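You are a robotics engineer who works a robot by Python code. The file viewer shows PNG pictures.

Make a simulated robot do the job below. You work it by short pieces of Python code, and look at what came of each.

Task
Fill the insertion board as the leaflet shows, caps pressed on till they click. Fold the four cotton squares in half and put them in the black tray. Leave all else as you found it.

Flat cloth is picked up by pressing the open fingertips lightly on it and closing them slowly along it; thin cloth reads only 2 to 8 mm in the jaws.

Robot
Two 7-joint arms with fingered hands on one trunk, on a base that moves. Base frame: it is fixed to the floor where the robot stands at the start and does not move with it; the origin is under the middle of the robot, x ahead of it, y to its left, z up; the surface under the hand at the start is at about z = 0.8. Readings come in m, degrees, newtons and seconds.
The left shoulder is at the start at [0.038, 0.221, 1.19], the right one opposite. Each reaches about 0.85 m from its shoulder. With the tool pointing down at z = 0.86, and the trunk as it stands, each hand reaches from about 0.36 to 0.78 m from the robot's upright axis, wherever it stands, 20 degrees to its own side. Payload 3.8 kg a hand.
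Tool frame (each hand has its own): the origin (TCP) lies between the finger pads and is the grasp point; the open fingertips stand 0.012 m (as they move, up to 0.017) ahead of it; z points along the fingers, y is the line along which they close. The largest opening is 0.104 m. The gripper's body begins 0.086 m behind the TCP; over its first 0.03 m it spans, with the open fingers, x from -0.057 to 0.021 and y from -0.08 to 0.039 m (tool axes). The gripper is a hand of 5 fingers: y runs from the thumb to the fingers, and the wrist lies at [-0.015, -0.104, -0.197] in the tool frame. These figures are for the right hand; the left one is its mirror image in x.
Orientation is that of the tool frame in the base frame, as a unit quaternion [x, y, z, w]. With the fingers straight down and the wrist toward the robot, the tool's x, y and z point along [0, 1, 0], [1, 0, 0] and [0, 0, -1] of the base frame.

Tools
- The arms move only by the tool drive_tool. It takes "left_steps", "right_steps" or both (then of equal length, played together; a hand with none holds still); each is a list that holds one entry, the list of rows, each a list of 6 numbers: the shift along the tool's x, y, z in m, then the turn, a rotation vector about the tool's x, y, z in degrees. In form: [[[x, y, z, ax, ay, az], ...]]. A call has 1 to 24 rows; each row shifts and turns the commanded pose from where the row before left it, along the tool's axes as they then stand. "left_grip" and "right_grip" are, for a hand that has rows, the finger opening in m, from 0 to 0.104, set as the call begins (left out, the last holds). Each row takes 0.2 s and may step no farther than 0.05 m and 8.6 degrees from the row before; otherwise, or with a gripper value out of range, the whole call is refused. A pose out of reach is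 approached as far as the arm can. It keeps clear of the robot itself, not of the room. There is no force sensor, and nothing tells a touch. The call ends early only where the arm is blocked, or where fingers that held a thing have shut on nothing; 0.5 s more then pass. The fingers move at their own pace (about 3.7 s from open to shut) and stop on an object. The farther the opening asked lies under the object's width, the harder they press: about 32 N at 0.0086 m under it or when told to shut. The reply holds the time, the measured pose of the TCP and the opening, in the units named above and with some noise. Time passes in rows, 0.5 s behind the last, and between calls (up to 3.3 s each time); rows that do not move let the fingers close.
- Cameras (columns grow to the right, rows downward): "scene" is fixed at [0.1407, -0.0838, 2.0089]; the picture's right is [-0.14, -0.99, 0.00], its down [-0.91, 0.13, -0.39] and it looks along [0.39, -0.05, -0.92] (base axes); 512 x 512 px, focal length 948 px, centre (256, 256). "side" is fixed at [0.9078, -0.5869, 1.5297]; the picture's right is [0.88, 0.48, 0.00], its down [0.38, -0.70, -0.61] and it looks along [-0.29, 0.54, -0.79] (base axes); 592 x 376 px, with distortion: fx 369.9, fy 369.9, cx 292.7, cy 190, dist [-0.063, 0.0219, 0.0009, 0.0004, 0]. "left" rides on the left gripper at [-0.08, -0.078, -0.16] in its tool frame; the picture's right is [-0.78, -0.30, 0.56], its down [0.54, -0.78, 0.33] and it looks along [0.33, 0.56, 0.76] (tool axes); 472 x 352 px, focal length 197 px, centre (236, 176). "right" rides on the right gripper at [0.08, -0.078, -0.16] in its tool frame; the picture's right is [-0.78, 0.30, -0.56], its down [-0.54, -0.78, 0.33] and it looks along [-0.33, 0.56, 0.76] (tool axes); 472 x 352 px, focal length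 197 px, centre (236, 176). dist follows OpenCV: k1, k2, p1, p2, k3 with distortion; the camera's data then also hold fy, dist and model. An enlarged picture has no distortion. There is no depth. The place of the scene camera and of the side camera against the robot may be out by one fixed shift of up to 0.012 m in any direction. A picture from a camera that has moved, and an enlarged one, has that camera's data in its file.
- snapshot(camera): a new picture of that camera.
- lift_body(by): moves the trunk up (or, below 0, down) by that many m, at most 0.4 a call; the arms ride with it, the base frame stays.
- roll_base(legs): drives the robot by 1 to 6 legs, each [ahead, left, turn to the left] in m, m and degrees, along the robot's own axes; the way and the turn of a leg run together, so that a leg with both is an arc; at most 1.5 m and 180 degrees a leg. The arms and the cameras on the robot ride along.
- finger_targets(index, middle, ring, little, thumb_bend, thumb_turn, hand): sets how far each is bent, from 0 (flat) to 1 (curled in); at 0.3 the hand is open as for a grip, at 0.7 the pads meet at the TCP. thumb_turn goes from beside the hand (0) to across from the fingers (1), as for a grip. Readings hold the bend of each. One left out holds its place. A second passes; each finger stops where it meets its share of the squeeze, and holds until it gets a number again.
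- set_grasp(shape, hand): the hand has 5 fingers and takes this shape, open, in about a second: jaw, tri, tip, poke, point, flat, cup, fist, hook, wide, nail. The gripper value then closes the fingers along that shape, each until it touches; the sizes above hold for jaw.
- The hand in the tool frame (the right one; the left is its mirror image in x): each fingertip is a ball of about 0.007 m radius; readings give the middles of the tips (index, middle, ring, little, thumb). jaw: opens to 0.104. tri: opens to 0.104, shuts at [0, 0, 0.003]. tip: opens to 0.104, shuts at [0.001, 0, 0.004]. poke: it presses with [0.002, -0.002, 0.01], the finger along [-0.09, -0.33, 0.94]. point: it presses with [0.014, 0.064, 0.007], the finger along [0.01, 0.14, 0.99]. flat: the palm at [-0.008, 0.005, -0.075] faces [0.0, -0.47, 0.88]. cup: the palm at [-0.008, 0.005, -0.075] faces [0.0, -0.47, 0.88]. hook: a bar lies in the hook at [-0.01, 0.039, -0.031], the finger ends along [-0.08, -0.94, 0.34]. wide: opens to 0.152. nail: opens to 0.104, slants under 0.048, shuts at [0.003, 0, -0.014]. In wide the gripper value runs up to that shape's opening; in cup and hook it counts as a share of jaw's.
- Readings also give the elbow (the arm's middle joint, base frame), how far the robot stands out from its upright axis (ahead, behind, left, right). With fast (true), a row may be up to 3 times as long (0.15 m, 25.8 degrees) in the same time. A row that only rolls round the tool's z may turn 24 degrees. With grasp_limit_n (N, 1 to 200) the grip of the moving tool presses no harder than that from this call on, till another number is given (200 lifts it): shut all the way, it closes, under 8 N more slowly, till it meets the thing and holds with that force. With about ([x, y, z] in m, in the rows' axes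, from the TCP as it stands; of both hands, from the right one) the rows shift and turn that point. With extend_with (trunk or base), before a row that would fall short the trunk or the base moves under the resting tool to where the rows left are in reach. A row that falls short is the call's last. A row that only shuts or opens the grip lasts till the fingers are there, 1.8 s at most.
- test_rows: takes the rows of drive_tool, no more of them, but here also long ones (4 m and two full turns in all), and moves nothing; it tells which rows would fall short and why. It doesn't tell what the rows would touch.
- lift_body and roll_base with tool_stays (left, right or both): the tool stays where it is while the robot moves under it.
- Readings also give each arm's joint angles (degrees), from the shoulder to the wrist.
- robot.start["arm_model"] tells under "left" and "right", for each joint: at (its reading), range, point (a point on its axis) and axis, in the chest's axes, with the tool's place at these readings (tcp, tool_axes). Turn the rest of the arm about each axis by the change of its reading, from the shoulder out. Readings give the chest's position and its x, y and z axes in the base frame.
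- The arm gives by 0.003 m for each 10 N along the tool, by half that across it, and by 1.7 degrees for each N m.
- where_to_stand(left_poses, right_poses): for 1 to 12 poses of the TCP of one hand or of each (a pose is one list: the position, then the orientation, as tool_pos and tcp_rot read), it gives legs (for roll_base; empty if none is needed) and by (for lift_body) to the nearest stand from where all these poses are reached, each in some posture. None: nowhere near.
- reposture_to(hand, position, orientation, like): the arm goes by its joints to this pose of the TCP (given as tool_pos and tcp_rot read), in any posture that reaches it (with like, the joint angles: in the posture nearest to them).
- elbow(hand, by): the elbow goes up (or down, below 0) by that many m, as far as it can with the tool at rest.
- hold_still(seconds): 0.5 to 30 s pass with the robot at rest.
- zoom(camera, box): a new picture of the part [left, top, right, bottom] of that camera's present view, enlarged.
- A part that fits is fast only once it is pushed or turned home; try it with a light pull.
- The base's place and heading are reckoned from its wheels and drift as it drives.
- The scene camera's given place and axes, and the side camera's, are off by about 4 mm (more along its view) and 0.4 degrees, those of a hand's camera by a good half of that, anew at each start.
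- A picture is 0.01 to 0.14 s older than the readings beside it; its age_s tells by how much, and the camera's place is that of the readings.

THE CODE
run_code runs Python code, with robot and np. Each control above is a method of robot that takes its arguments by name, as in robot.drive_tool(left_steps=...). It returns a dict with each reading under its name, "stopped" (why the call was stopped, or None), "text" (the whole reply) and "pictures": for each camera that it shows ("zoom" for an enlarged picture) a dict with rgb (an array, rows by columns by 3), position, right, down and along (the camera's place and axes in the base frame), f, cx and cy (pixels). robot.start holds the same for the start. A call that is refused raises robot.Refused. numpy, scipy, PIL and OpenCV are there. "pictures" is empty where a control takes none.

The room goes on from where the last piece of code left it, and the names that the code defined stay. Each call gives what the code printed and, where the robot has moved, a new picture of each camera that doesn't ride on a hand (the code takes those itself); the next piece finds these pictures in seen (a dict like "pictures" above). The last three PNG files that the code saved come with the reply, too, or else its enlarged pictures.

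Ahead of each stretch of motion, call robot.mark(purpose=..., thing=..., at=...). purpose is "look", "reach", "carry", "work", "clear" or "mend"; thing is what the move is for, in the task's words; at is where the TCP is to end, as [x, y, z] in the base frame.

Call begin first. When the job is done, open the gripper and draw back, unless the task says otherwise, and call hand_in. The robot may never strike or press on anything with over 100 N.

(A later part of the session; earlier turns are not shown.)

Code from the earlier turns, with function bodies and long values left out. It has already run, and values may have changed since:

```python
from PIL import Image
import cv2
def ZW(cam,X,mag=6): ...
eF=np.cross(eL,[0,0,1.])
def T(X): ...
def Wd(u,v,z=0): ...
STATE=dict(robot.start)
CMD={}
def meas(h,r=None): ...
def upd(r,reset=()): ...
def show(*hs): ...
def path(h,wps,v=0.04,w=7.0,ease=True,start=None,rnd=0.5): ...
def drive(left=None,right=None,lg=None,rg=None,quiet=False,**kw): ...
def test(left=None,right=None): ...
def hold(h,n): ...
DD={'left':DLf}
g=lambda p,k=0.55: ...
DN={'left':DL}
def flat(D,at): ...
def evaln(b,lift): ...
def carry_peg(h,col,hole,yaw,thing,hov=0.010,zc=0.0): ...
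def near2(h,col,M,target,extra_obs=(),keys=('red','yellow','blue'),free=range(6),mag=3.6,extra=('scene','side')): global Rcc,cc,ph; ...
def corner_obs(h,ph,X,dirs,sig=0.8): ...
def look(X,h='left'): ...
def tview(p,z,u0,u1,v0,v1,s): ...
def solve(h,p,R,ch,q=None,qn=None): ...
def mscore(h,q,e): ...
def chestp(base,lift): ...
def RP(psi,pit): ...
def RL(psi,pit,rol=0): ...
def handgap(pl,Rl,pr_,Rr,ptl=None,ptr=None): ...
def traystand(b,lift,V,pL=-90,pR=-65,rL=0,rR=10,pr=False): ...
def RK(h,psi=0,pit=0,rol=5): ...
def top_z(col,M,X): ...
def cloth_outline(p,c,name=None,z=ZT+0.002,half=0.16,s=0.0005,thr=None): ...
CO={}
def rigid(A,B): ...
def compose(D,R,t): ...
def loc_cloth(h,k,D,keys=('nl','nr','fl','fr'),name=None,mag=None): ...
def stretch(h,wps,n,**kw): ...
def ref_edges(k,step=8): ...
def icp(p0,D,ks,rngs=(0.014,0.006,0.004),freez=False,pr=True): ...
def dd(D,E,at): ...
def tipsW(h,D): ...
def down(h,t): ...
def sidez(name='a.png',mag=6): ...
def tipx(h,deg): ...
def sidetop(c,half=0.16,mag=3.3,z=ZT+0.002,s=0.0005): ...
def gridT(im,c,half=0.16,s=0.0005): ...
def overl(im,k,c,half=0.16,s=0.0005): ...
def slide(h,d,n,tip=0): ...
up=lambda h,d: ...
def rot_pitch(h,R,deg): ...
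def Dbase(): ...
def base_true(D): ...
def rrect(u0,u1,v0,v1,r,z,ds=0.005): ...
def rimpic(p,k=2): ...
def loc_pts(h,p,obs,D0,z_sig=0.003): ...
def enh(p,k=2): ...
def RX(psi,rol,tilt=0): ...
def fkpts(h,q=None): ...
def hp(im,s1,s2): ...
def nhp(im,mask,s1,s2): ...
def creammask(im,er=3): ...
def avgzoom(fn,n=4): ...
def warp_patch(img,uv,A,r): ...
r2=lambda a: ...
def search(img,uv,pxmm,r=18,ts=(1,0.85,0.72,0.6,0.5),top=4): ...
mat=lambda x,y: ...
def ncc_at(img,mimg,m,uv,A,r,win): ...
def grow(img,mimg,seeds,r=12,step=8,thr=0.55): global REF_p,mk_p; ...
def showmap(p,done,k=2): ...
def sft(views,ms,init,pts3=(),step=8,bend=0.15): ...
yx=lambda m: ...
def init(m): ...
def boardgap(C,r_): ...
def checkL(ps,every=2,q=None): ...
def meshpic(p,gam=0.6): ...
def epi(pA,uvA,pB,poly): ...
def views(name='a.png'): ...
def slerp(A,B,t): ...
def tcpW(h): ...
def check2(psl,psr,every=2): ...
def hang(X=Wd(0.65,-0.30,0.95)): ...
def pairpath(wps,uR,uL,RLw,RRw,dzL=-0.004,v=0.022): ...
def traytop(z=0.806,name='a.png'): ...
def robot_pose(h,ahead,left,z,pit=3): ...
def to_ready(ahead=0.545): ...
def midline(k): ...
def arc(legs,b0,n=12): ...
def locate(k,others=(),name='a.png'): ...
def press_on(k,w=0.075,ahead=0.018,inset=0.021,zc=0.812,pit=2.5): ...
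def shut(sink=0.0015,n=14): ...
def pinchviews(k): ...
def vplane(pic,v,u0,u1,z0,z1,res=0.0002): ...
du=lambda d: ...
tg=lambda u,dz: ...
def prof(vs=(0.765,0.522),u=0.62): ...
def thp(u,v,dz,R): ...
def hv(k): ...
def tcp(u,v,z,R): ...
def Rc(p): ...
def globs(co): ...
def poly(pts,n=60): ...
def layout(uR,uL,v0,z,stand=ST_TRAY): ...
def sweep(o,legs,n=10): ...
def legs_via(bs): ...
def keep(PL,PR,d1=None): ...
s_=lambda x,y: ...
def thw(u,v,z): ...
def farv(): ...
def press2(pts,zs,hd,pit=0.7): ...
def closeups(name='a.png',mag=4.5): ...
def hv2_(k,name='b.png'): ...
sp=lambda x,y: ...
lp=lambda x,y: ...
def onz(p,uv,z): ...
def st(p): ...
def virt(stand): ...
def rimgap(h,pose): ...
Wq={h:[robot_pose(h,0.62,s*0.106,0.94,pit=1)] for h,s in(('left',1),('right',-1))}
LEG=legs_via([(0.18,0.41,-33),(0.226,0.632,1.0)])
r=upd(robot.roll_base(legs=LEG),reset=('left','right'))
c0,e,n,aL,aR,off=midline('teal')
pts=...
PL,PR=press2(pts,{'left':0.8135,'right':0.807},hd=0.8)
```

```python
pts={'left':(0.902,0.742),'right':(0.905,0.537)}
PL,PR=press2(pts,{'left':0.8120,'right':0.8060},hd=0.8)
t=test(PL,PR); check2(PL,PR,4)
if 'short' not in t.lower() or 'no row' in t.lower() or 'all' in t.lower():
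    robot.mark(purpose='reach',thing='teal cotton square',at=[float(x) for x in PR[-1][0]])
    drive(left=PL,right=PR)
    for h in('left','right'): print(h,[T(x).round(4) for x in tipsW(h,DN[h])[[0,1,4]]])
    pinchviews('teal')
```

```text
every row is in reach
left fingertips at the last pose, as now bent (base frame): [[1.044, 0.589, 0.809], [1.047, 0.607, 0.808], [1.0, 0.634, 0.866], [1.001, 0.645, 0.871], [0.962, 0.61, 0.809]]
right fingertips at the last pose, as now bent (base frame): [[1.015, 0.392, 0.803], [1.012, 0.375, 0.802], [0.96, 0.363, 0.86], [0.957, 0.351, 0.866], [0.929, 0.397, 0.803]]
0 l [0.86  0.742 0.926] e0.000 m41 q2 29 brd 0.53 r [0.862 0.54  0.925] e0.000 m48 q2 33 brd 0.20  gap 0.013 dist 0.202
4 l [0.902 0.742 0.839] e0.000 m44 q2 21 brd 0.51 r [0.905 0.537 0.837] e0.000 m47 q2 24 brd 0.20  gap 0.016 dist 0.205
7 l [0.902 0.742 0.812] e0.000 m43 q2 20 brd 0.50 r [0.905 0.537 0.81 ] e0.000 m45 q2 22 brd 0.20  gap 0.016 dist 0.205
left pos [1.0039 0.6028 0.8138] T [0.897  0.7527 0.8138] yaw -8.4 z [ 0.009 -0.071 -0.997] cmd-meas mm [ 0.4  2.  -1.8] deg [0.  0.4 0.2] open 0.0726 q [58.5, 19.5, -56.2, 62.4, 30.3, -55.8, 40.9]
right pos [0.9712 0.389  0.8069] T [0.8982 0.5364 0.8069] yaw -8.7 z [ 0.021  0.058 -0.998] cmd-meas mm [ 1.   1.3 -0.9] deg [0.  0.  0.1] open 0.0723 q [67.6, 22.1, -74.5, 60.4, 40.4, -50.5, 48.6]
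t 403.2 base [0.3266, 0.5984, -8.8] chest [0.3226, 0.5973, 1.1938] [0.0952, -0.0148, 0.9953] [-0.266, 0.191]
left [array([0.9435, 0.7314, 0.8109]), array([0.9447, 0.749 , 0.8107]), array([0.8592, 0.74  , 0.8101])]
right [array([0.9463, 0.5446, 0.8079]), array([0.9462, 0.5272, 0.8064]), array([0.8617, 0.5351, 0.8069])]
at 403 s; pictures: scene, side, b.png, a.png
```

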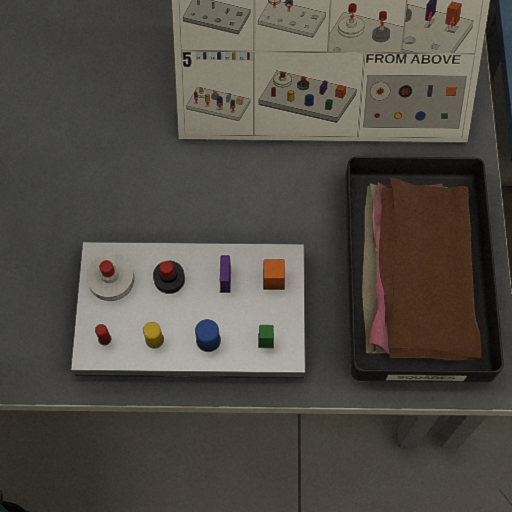

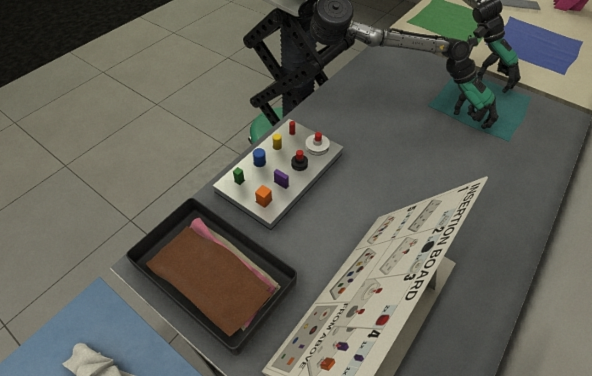

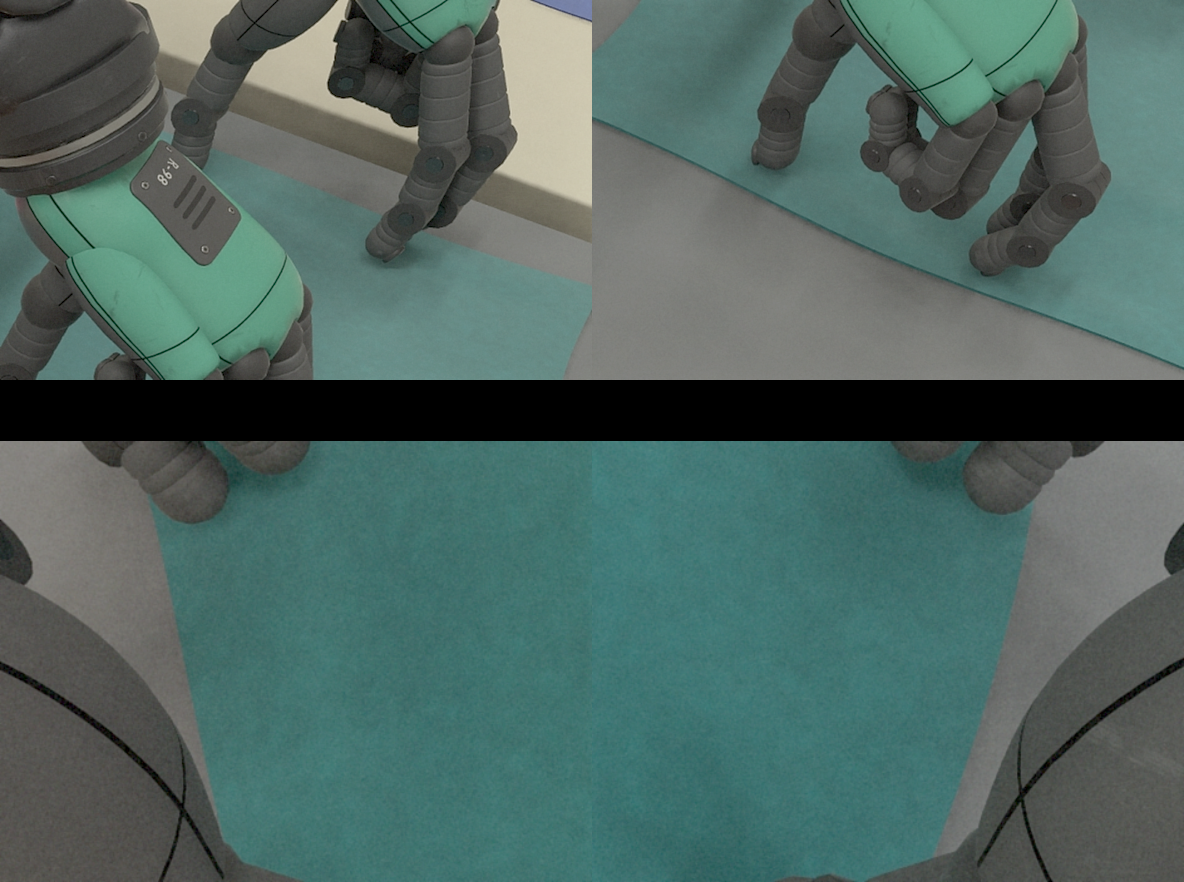

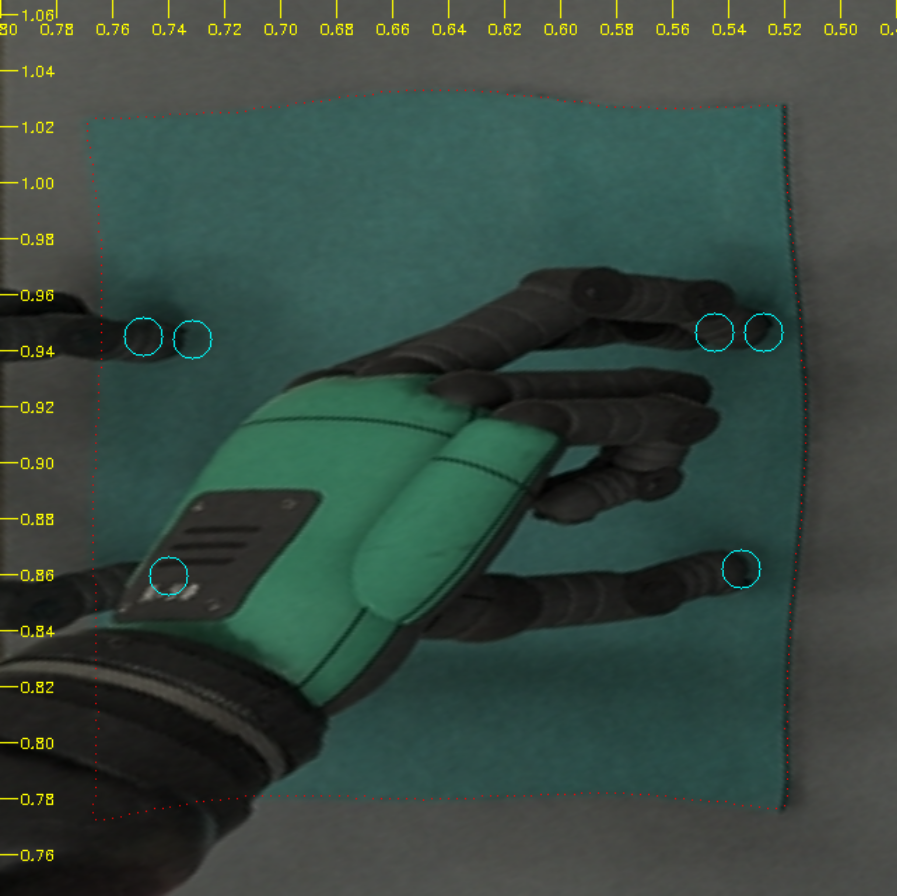

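```python
robot.mark(purpose='work',thing='teal cotton square',at=[float(x) for x in CMD['right'][0]-[0,0,0.0035]])
drive(left=[up('left',-0.003)],right=[up('right',-0.0038)])
drive(left=hold('left',3),right=hold('right',3),lg=0.046,rg=0.046,grasp_limit_n=20)
for h in('left','right'): print(h,[T(x).round(4) for x in tipsW(h,DN[h])[[0,1,4]]])
closeups(); hv2_('teal'); prof((0.766,0.514),0.90)
```

```text
left pos [1.0026 0.6023 0.8133] T [0.8958 0.752  0.8133] yaw -8.4 z [ 0.    -0.071 -0.997] cmd-meas mm [ 1.7  2.5 -4.3] deg [ 0.  -0.1  0.2] open 0.0612 q [58.7, 19.1, -56.2, 61.6, 30.8, -56.0, 40.4]
right pos [0.9703 0.3891 0.8069] T [0.8973 0.5363 0.8069] yaw -8.7 z [ 0.017  0.057 -0.998] cmd-meas mm [ 1.9  1.2 -4.7] deg [ 0.1 -0.2  0.1] open 0.06 q [67.6, 21.7, -74.4, 59.8, 40.7, -50.4, 48.2]
t 403.9 base [0.3264, 0.5984, -8.8] chest [0.321, 0.5975, 1.1935] [0.0938, -0.0146, 0.9955] [-0.266, 0.191]
left pos [1.006  0.6025 0.8126] T [0.8992 0.7527 0.8126] yaw -8.5 z [ 0.012 -0.072 -0.997] cmd-meas mm [-1.7  2.3 -3.6] deg [0.1 0.6 0.3] open 0.0258 q [58.5, 19.2, -56.2, 61.8, 30.2, -55.3, 40.8]
right pos [0.9733 0.3888 0.8054] T [0.9003 0.5365 0.8054] yaw -8.7 z [ 0.026  0.056 -0.998] cmd-meas mm [-1.1  1.5 -3.2] deg [0.1 0.2 0.1] open 0.0252 q [67.5, 21.8, -74.5, 59.8, 40.1, -49.9, 48.6]
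t 405.2 base [0.3266, 0.5984, -8.8] chest [0.3228, 0.5972, 1.1938] [0.0954, -0.0147, 0.9953] [-0.266, 0.191]
left [array([0.9215, 0.7317, 0.81  ]), array([0.9223, 0.7485, 0.8096]), array([0.8873, 0.7399, 0.8106])]
right [array([0.9247, 0.5445, 0.8059]), array([0.9233, 0.5269, 0.8067]), array([0.8928, 0.5373, 0.8079])]
at 405 s; pictures: scene, side, a.png, b.png, c.png
```

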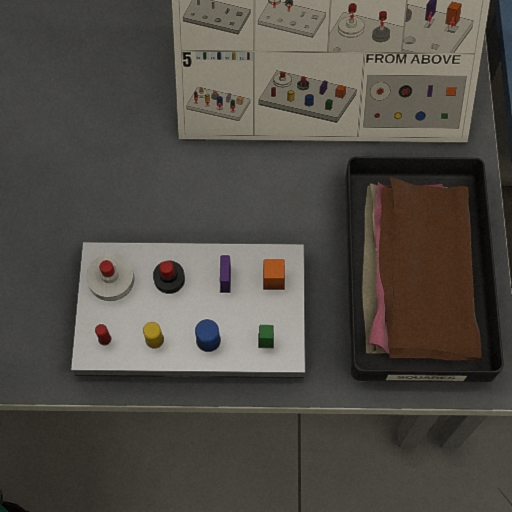

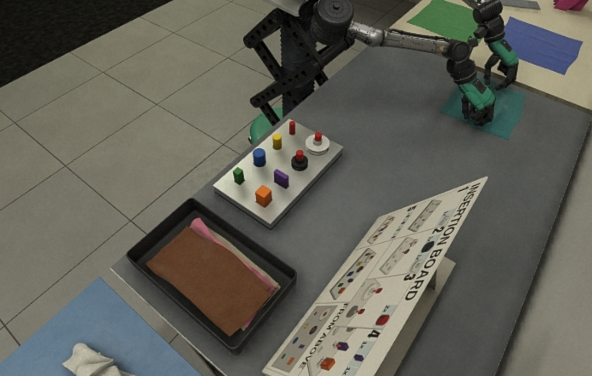

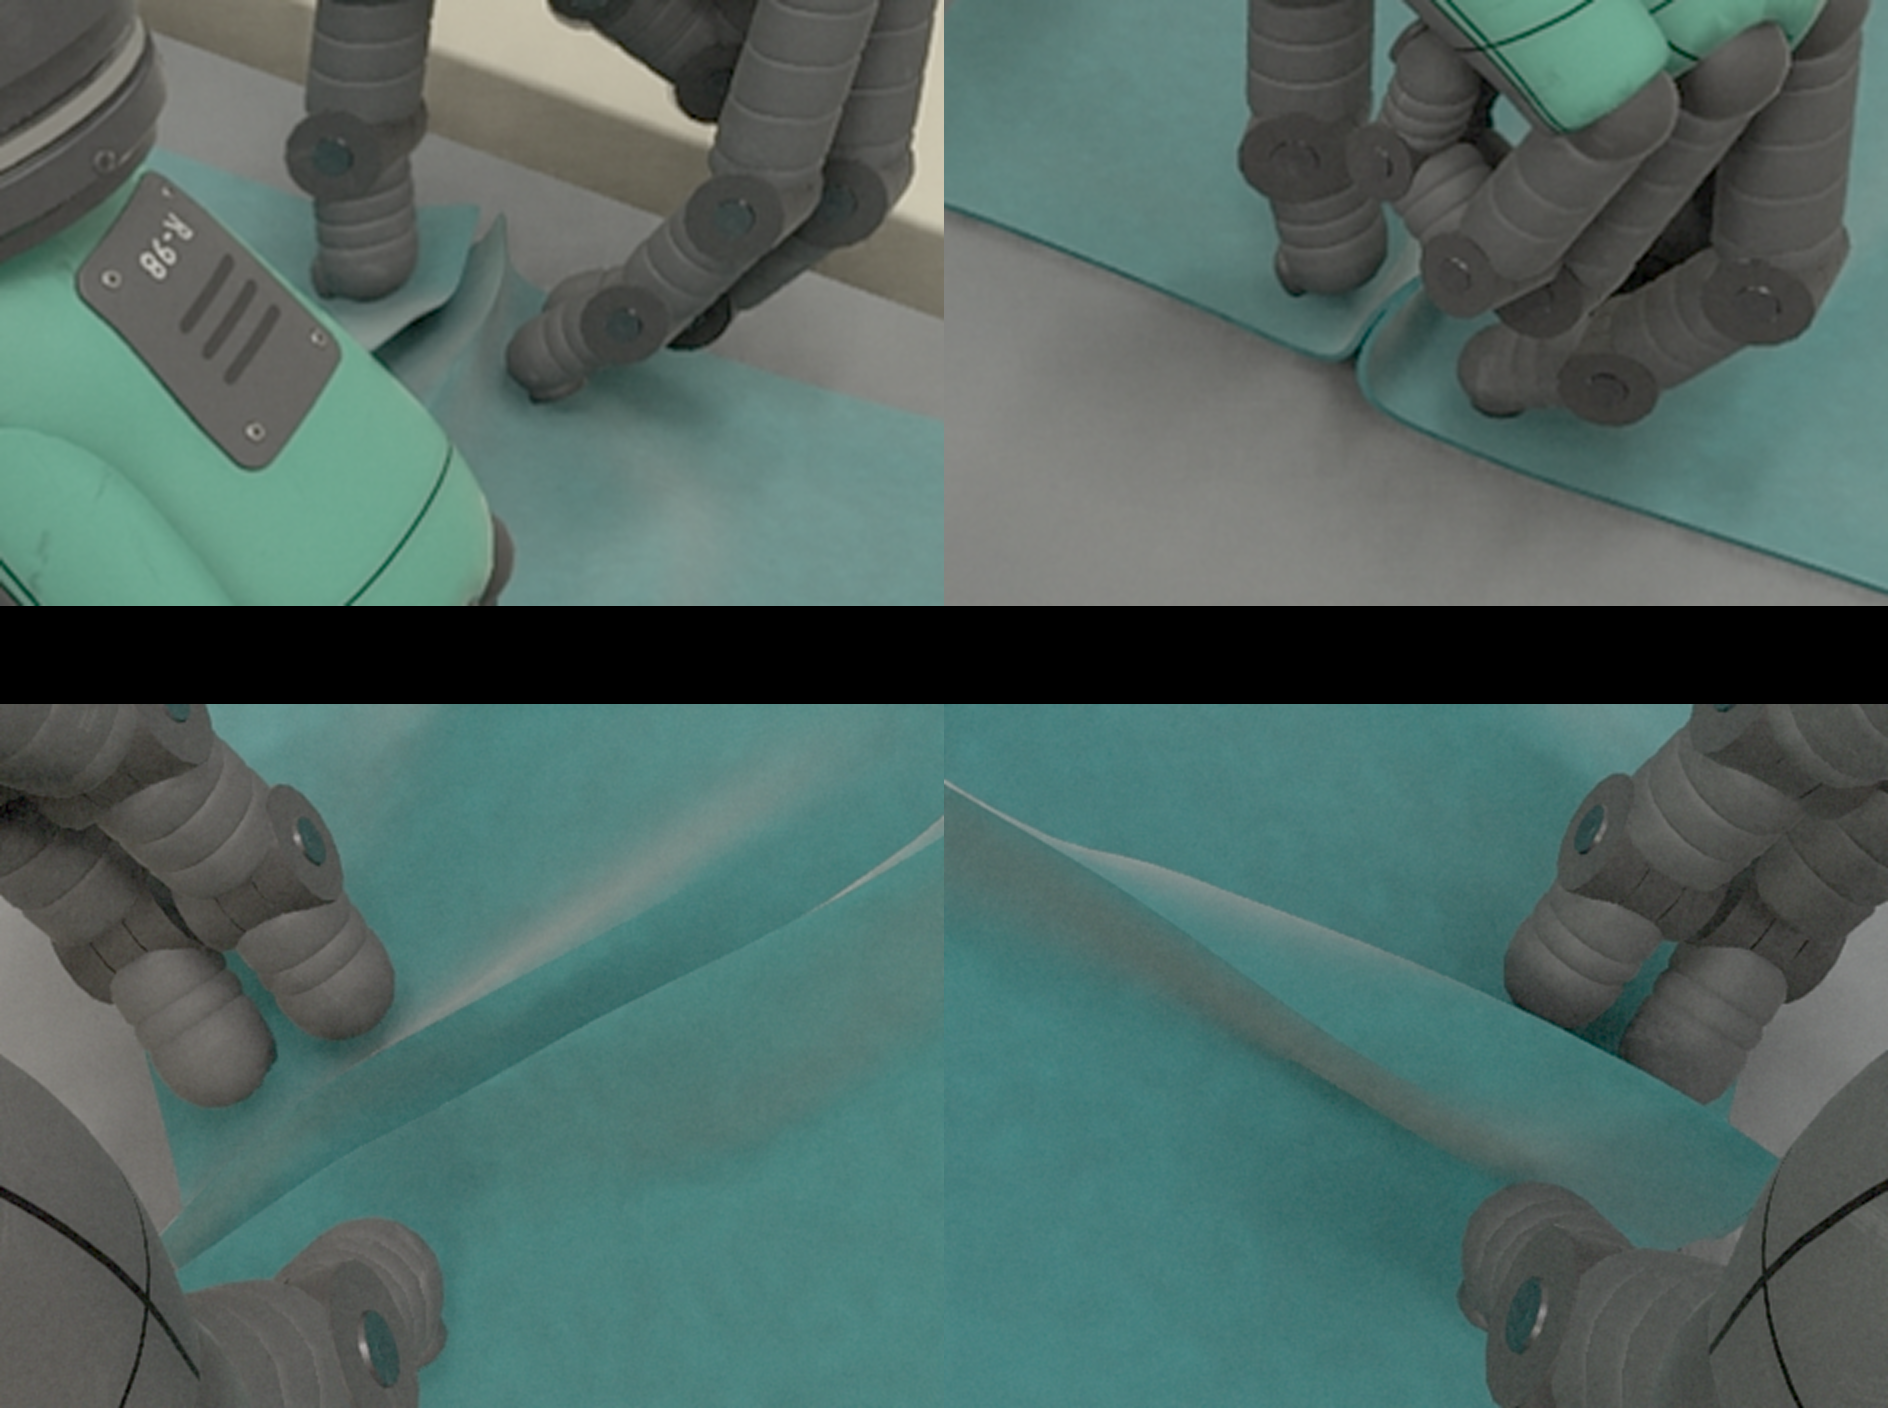

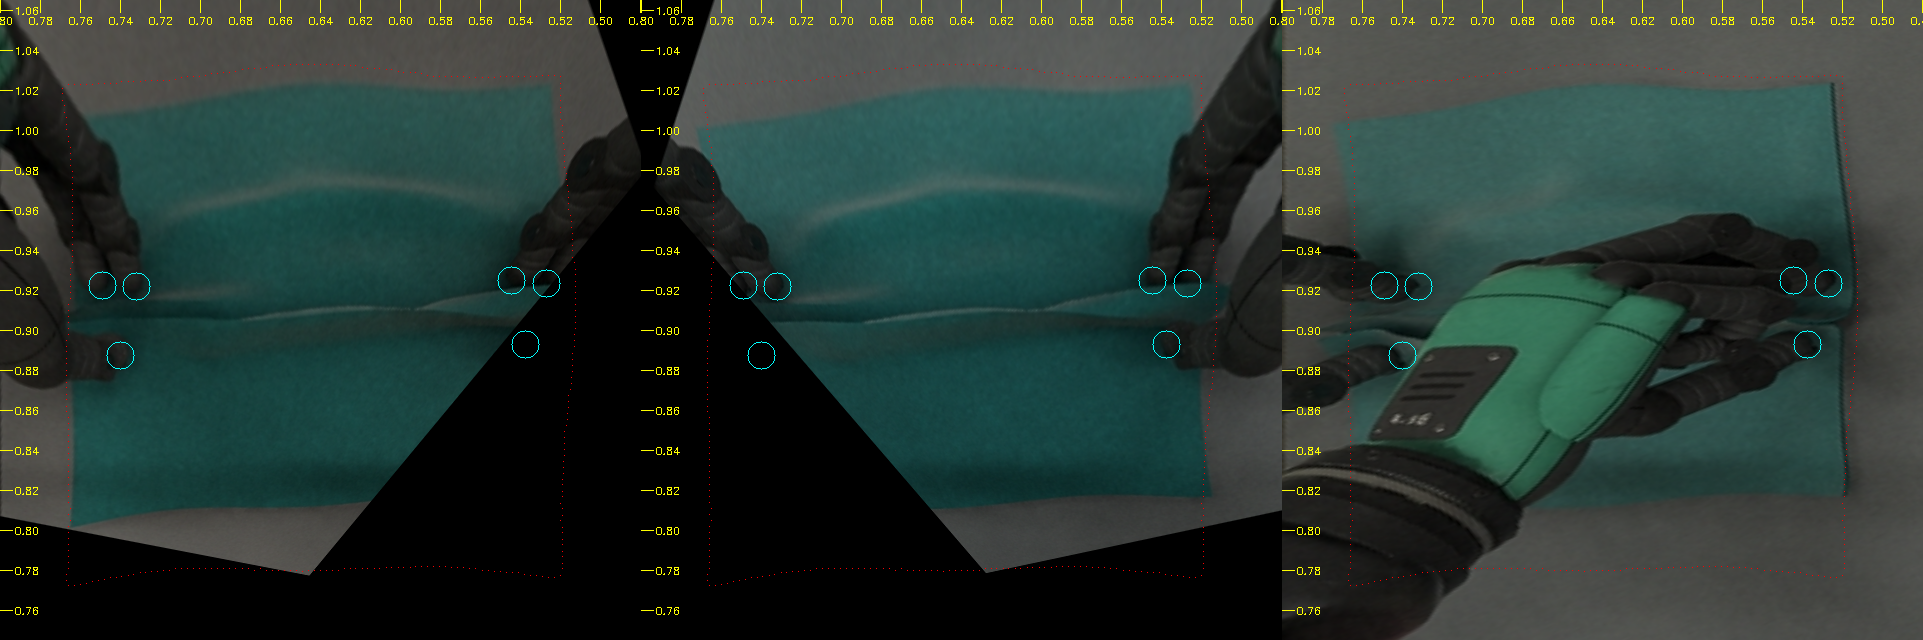

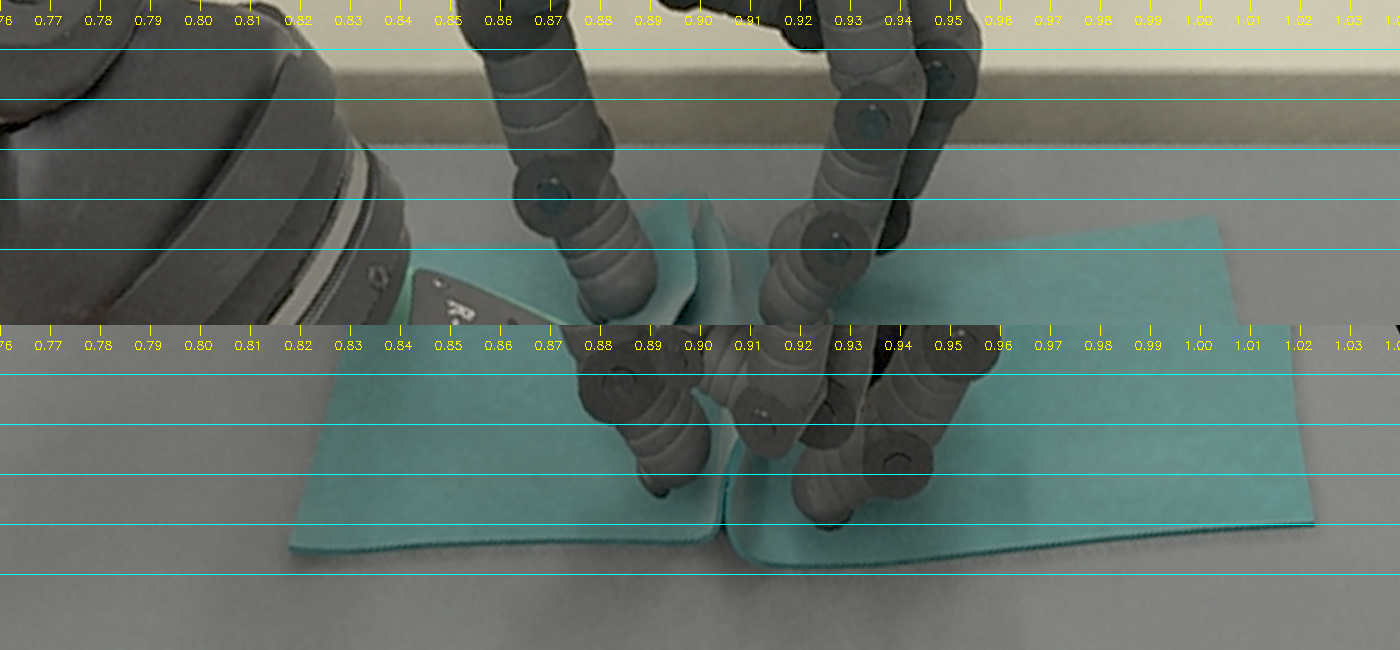

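```python
sh=lambda h,d,n:[(CMD[h][0]+eF*d*(i+1)/n,CMD[h][1]) for i in range(n)]
PL=sh('left',0.003,3); PR=sh('right',-0.009,3)
robot.mark(purpose='work',thing='teal cotton square',at=[float(x) for x in PR[-1][0]])
drive(left=PL+[PL[-1]]*3,right=PR+[PR[-1]]*3,lg=0,rg=0,grasp_limit_n=12)
for h in('left','right'): print(h,[T(x).round(4) for x in tipsW(h,DN[h])[[0,1,4]]])
closeups(); hv2_('teal'); prof((0.766,0.514),0.90)
```

```text
left pos [1.0079 0.6015 0.8121] T [0.9012 0.752  0.8121] yaw -8.5 z [ 0.009 -0.072 -0.997] cmd-meas mm [-0.7  2.9 -3.1] deg [0.  0.4 0.3] open 0.0117 q [58.9, 18.7, -56.2, 60.6, 30.5, -55.0, 40.2]
right pos [0.9649 0.3902 0.8059] T [0.8918 0.5366 0.8059] yaw -8.7 z [ 0.026  0.056 -0.998] cmd-meas mm [-1.6  1.5 -3.7] deg [0.1 0.2 0.1] open 0.0087 q [66.8, 23.5, -74.5, 63.3, 39.0, -51.0, 50.3]
t 407.1 base [0.3266, 0.5983, -8.8] chest [0.3229, 0.597, 1.1938] [0.0955, -0.0149, 0.9953] [-0.266, 0.191]
left [array([0.9163, 0.7313, 0.8105]), array([0.9148, 0.7483, 0.8088]), array([0.902 , 0.7375, 0.8121])]
right [array([0.9075, 0.5439, 0.8059]), array([0.9066, 0.5282, 0.8065]), array([0.8925, 0.5365, 0.809 ])]
at 407 s; pictures: scene, side, a.png, b.png, c.png
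```

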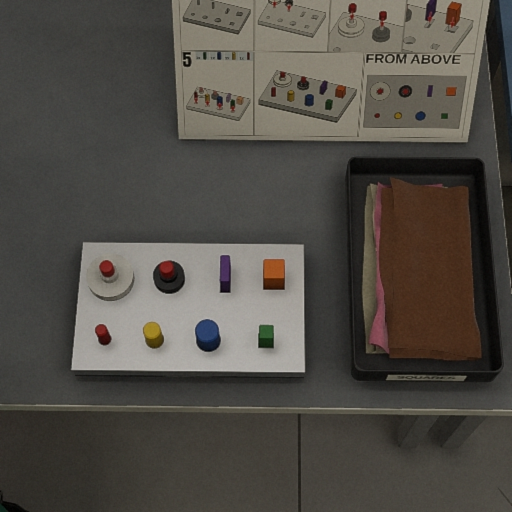

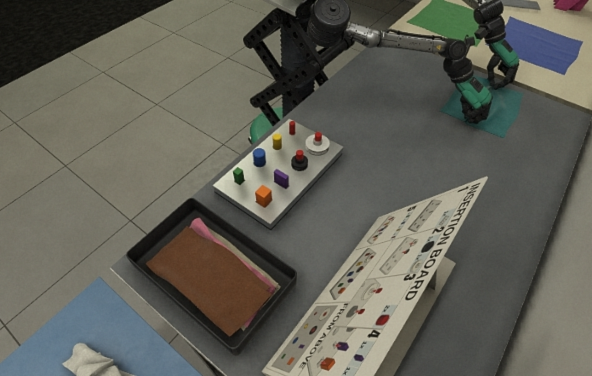

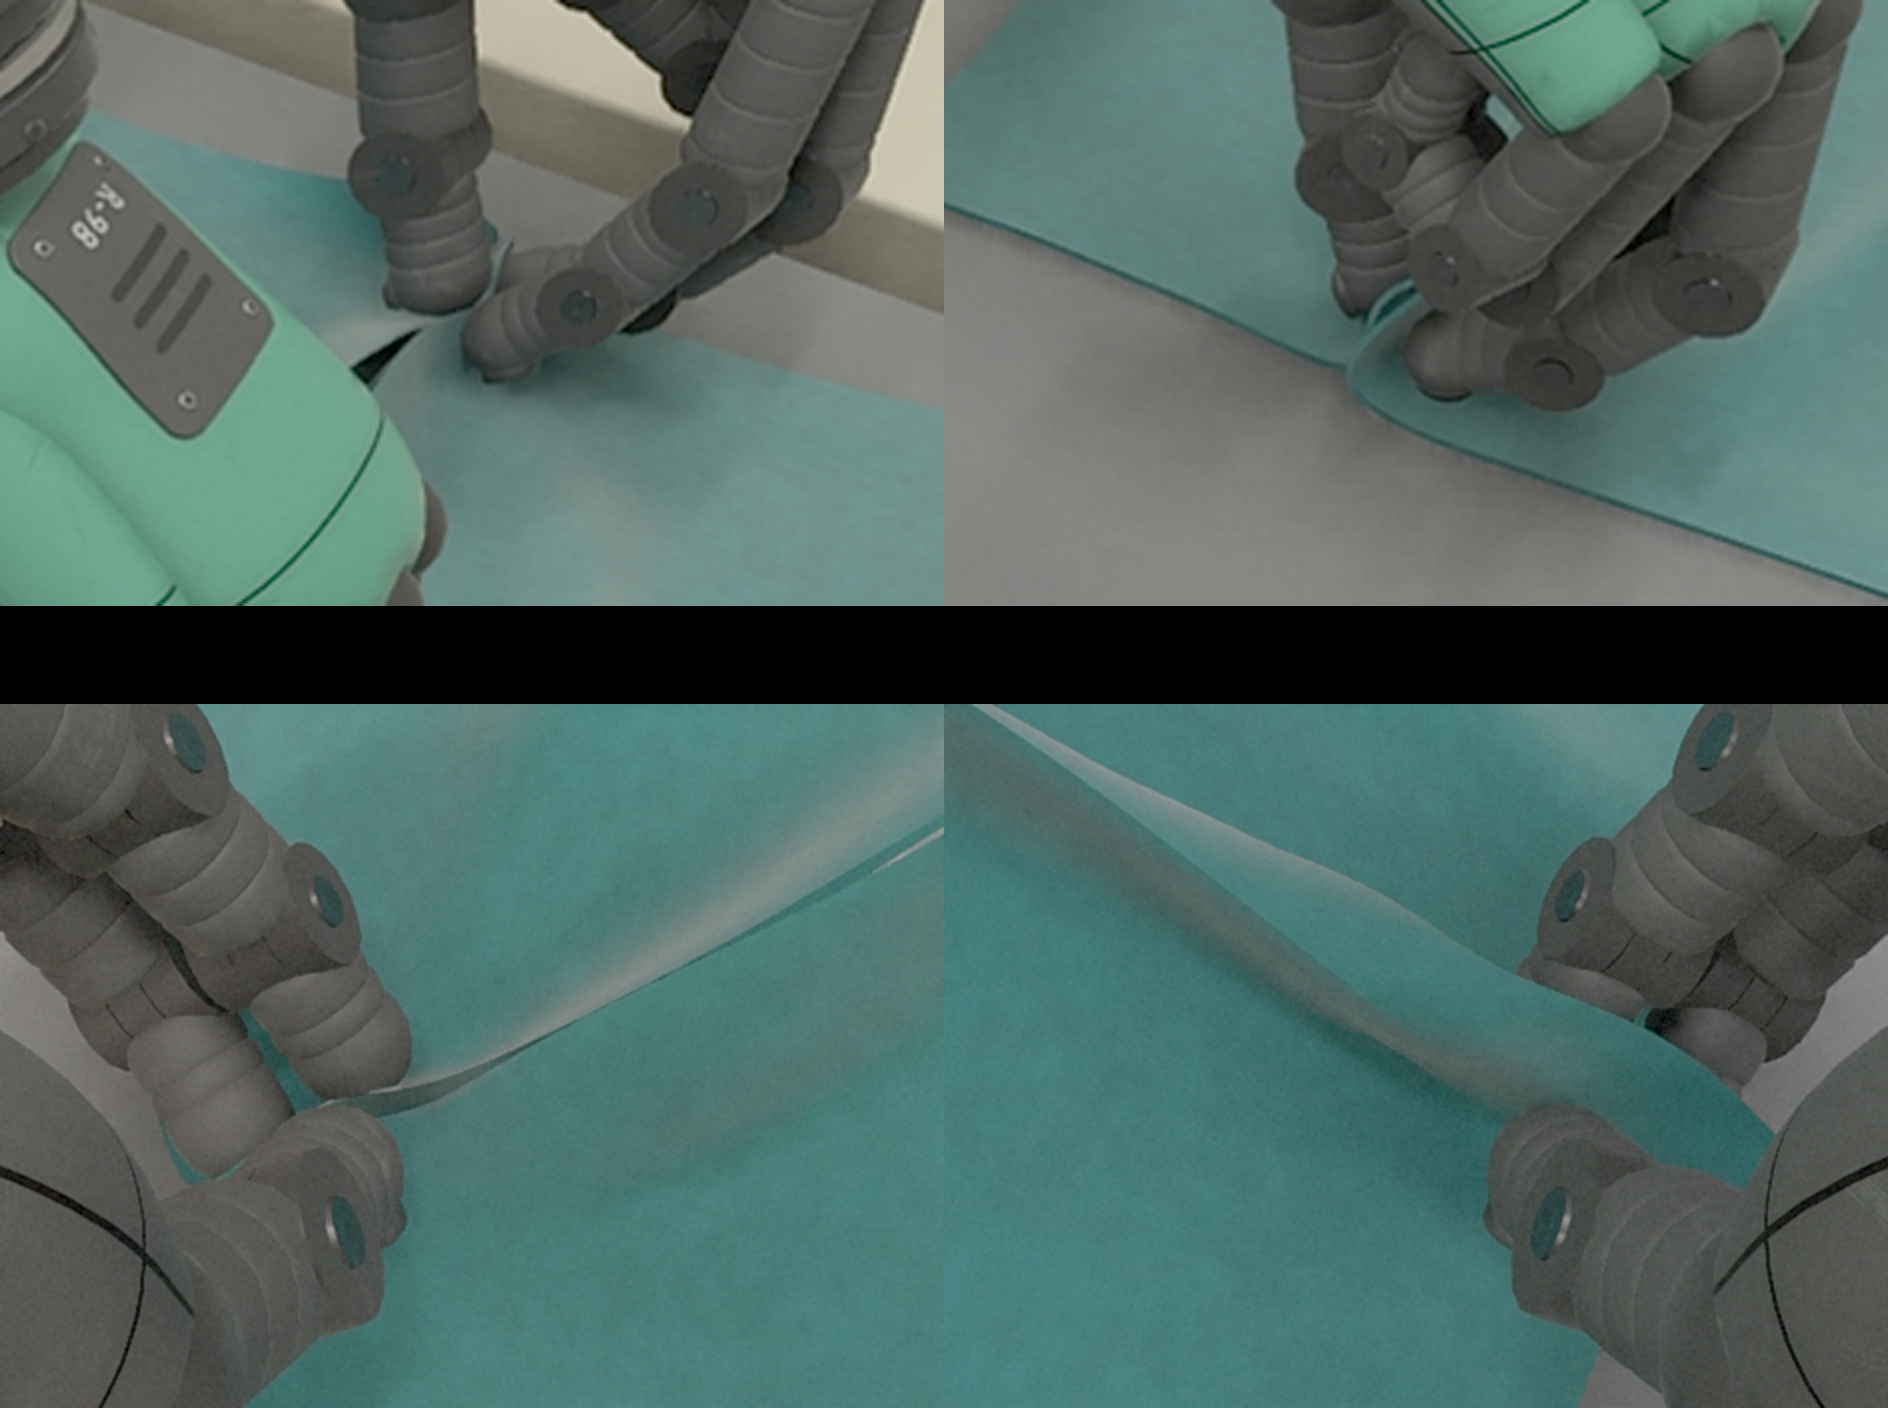

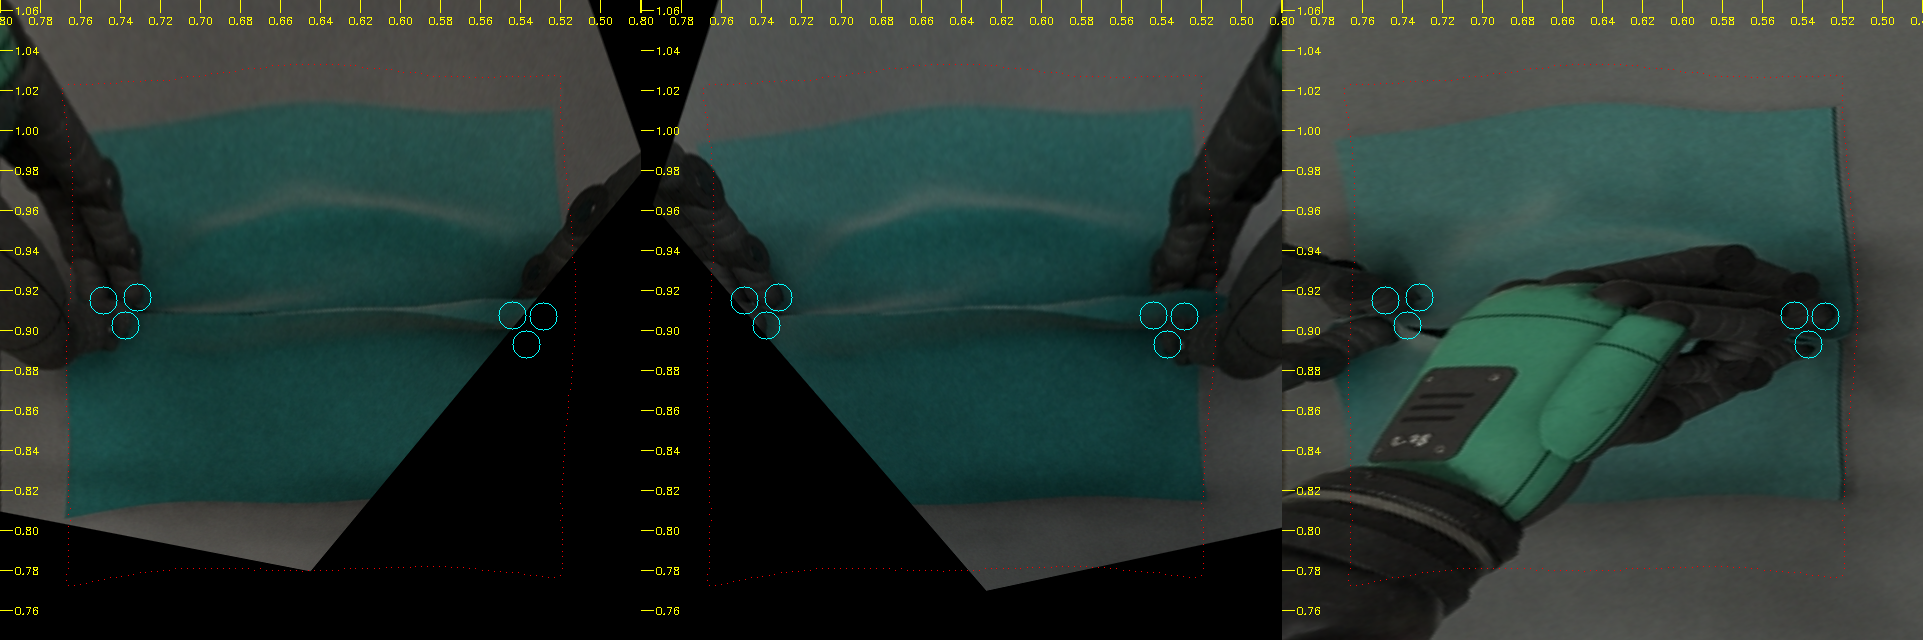

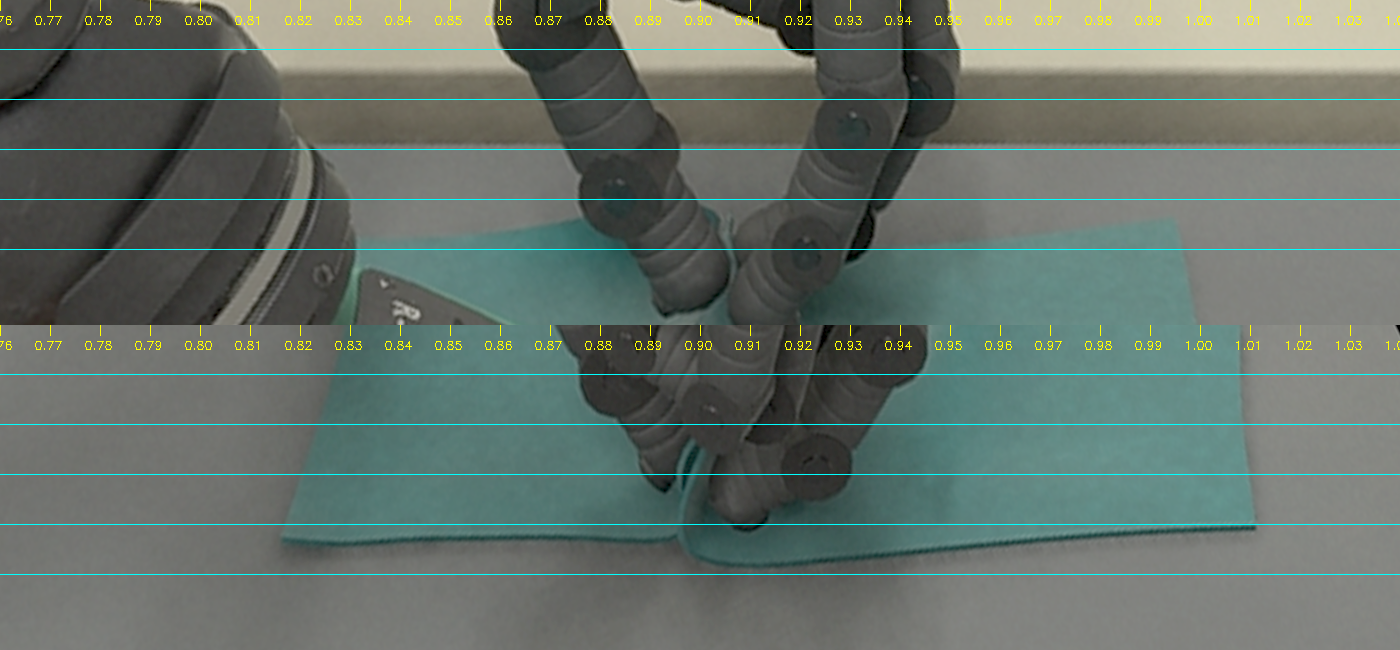

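```python
PL=sh('left',-0.003,3); PR=sh('right',0.006,3)
robot.mark(purpose='mend',thing='teal cotton square',at=[float(x) for x in PR[-1][0]])
drive(left=PL+[PL[-1]]*2,right=PR+[PR[-1]]*2,lg=0.072,rg=0.072,grasp_limit_n=32)
for h in('left','right'): print(h,[T(x).round(4) for x in tipsW(h,DN[h])[[0,1,4]]])
closeups(); hv2_('teal'); prof((0.766,0.514),0.90)
```

```text
left pos [1.0014 0.6031 0.8134] T [0.8945 0.7526 0.8134] yaw -8.4 z [ 0.002 -0.07  -0.998] cmd-meas mm [ 2.9  1.7 -4.4] deg [-0.1  0.   0.2] open 0.0489 q [58.5, 19.2, -56.1, 61.8, 30.7, -56.0, 40.5]
right pos [0.9668 0.3896 0.8057] T [0.8938 0.5363 0.8057] yaw -8.7 z [ 0.02   0.057 -0.998] cmd-meas mm [ 2.4  1.1 -3.5] deg [ 0.1 -0.1  0.1] open 0.0423 q [67.1, 22.3, -74.3, 61.0, 40.0, -50.6, 48.8]
t 408.6 base [0.3261, 0.5985, -8.8] chest [0.32, 0.5975, 1.1937] [0.0934, -0.0145, 0.9955] [-0.266, 0.191]
left [array([0.9283, 0.7319, 0.8113]), array([0.9337, 0.7492, 0.8098]), array([0.8722, 0.7386, 0.8096])]
right [array([0.9283, 0.5427, 0.8062]), array([0.9329, 0.5283, 0.8057]), array([0.8849, 0.5374, 0.8079])]
at 409 s; pictures: scene, side, a.png, b.png, c.png
```

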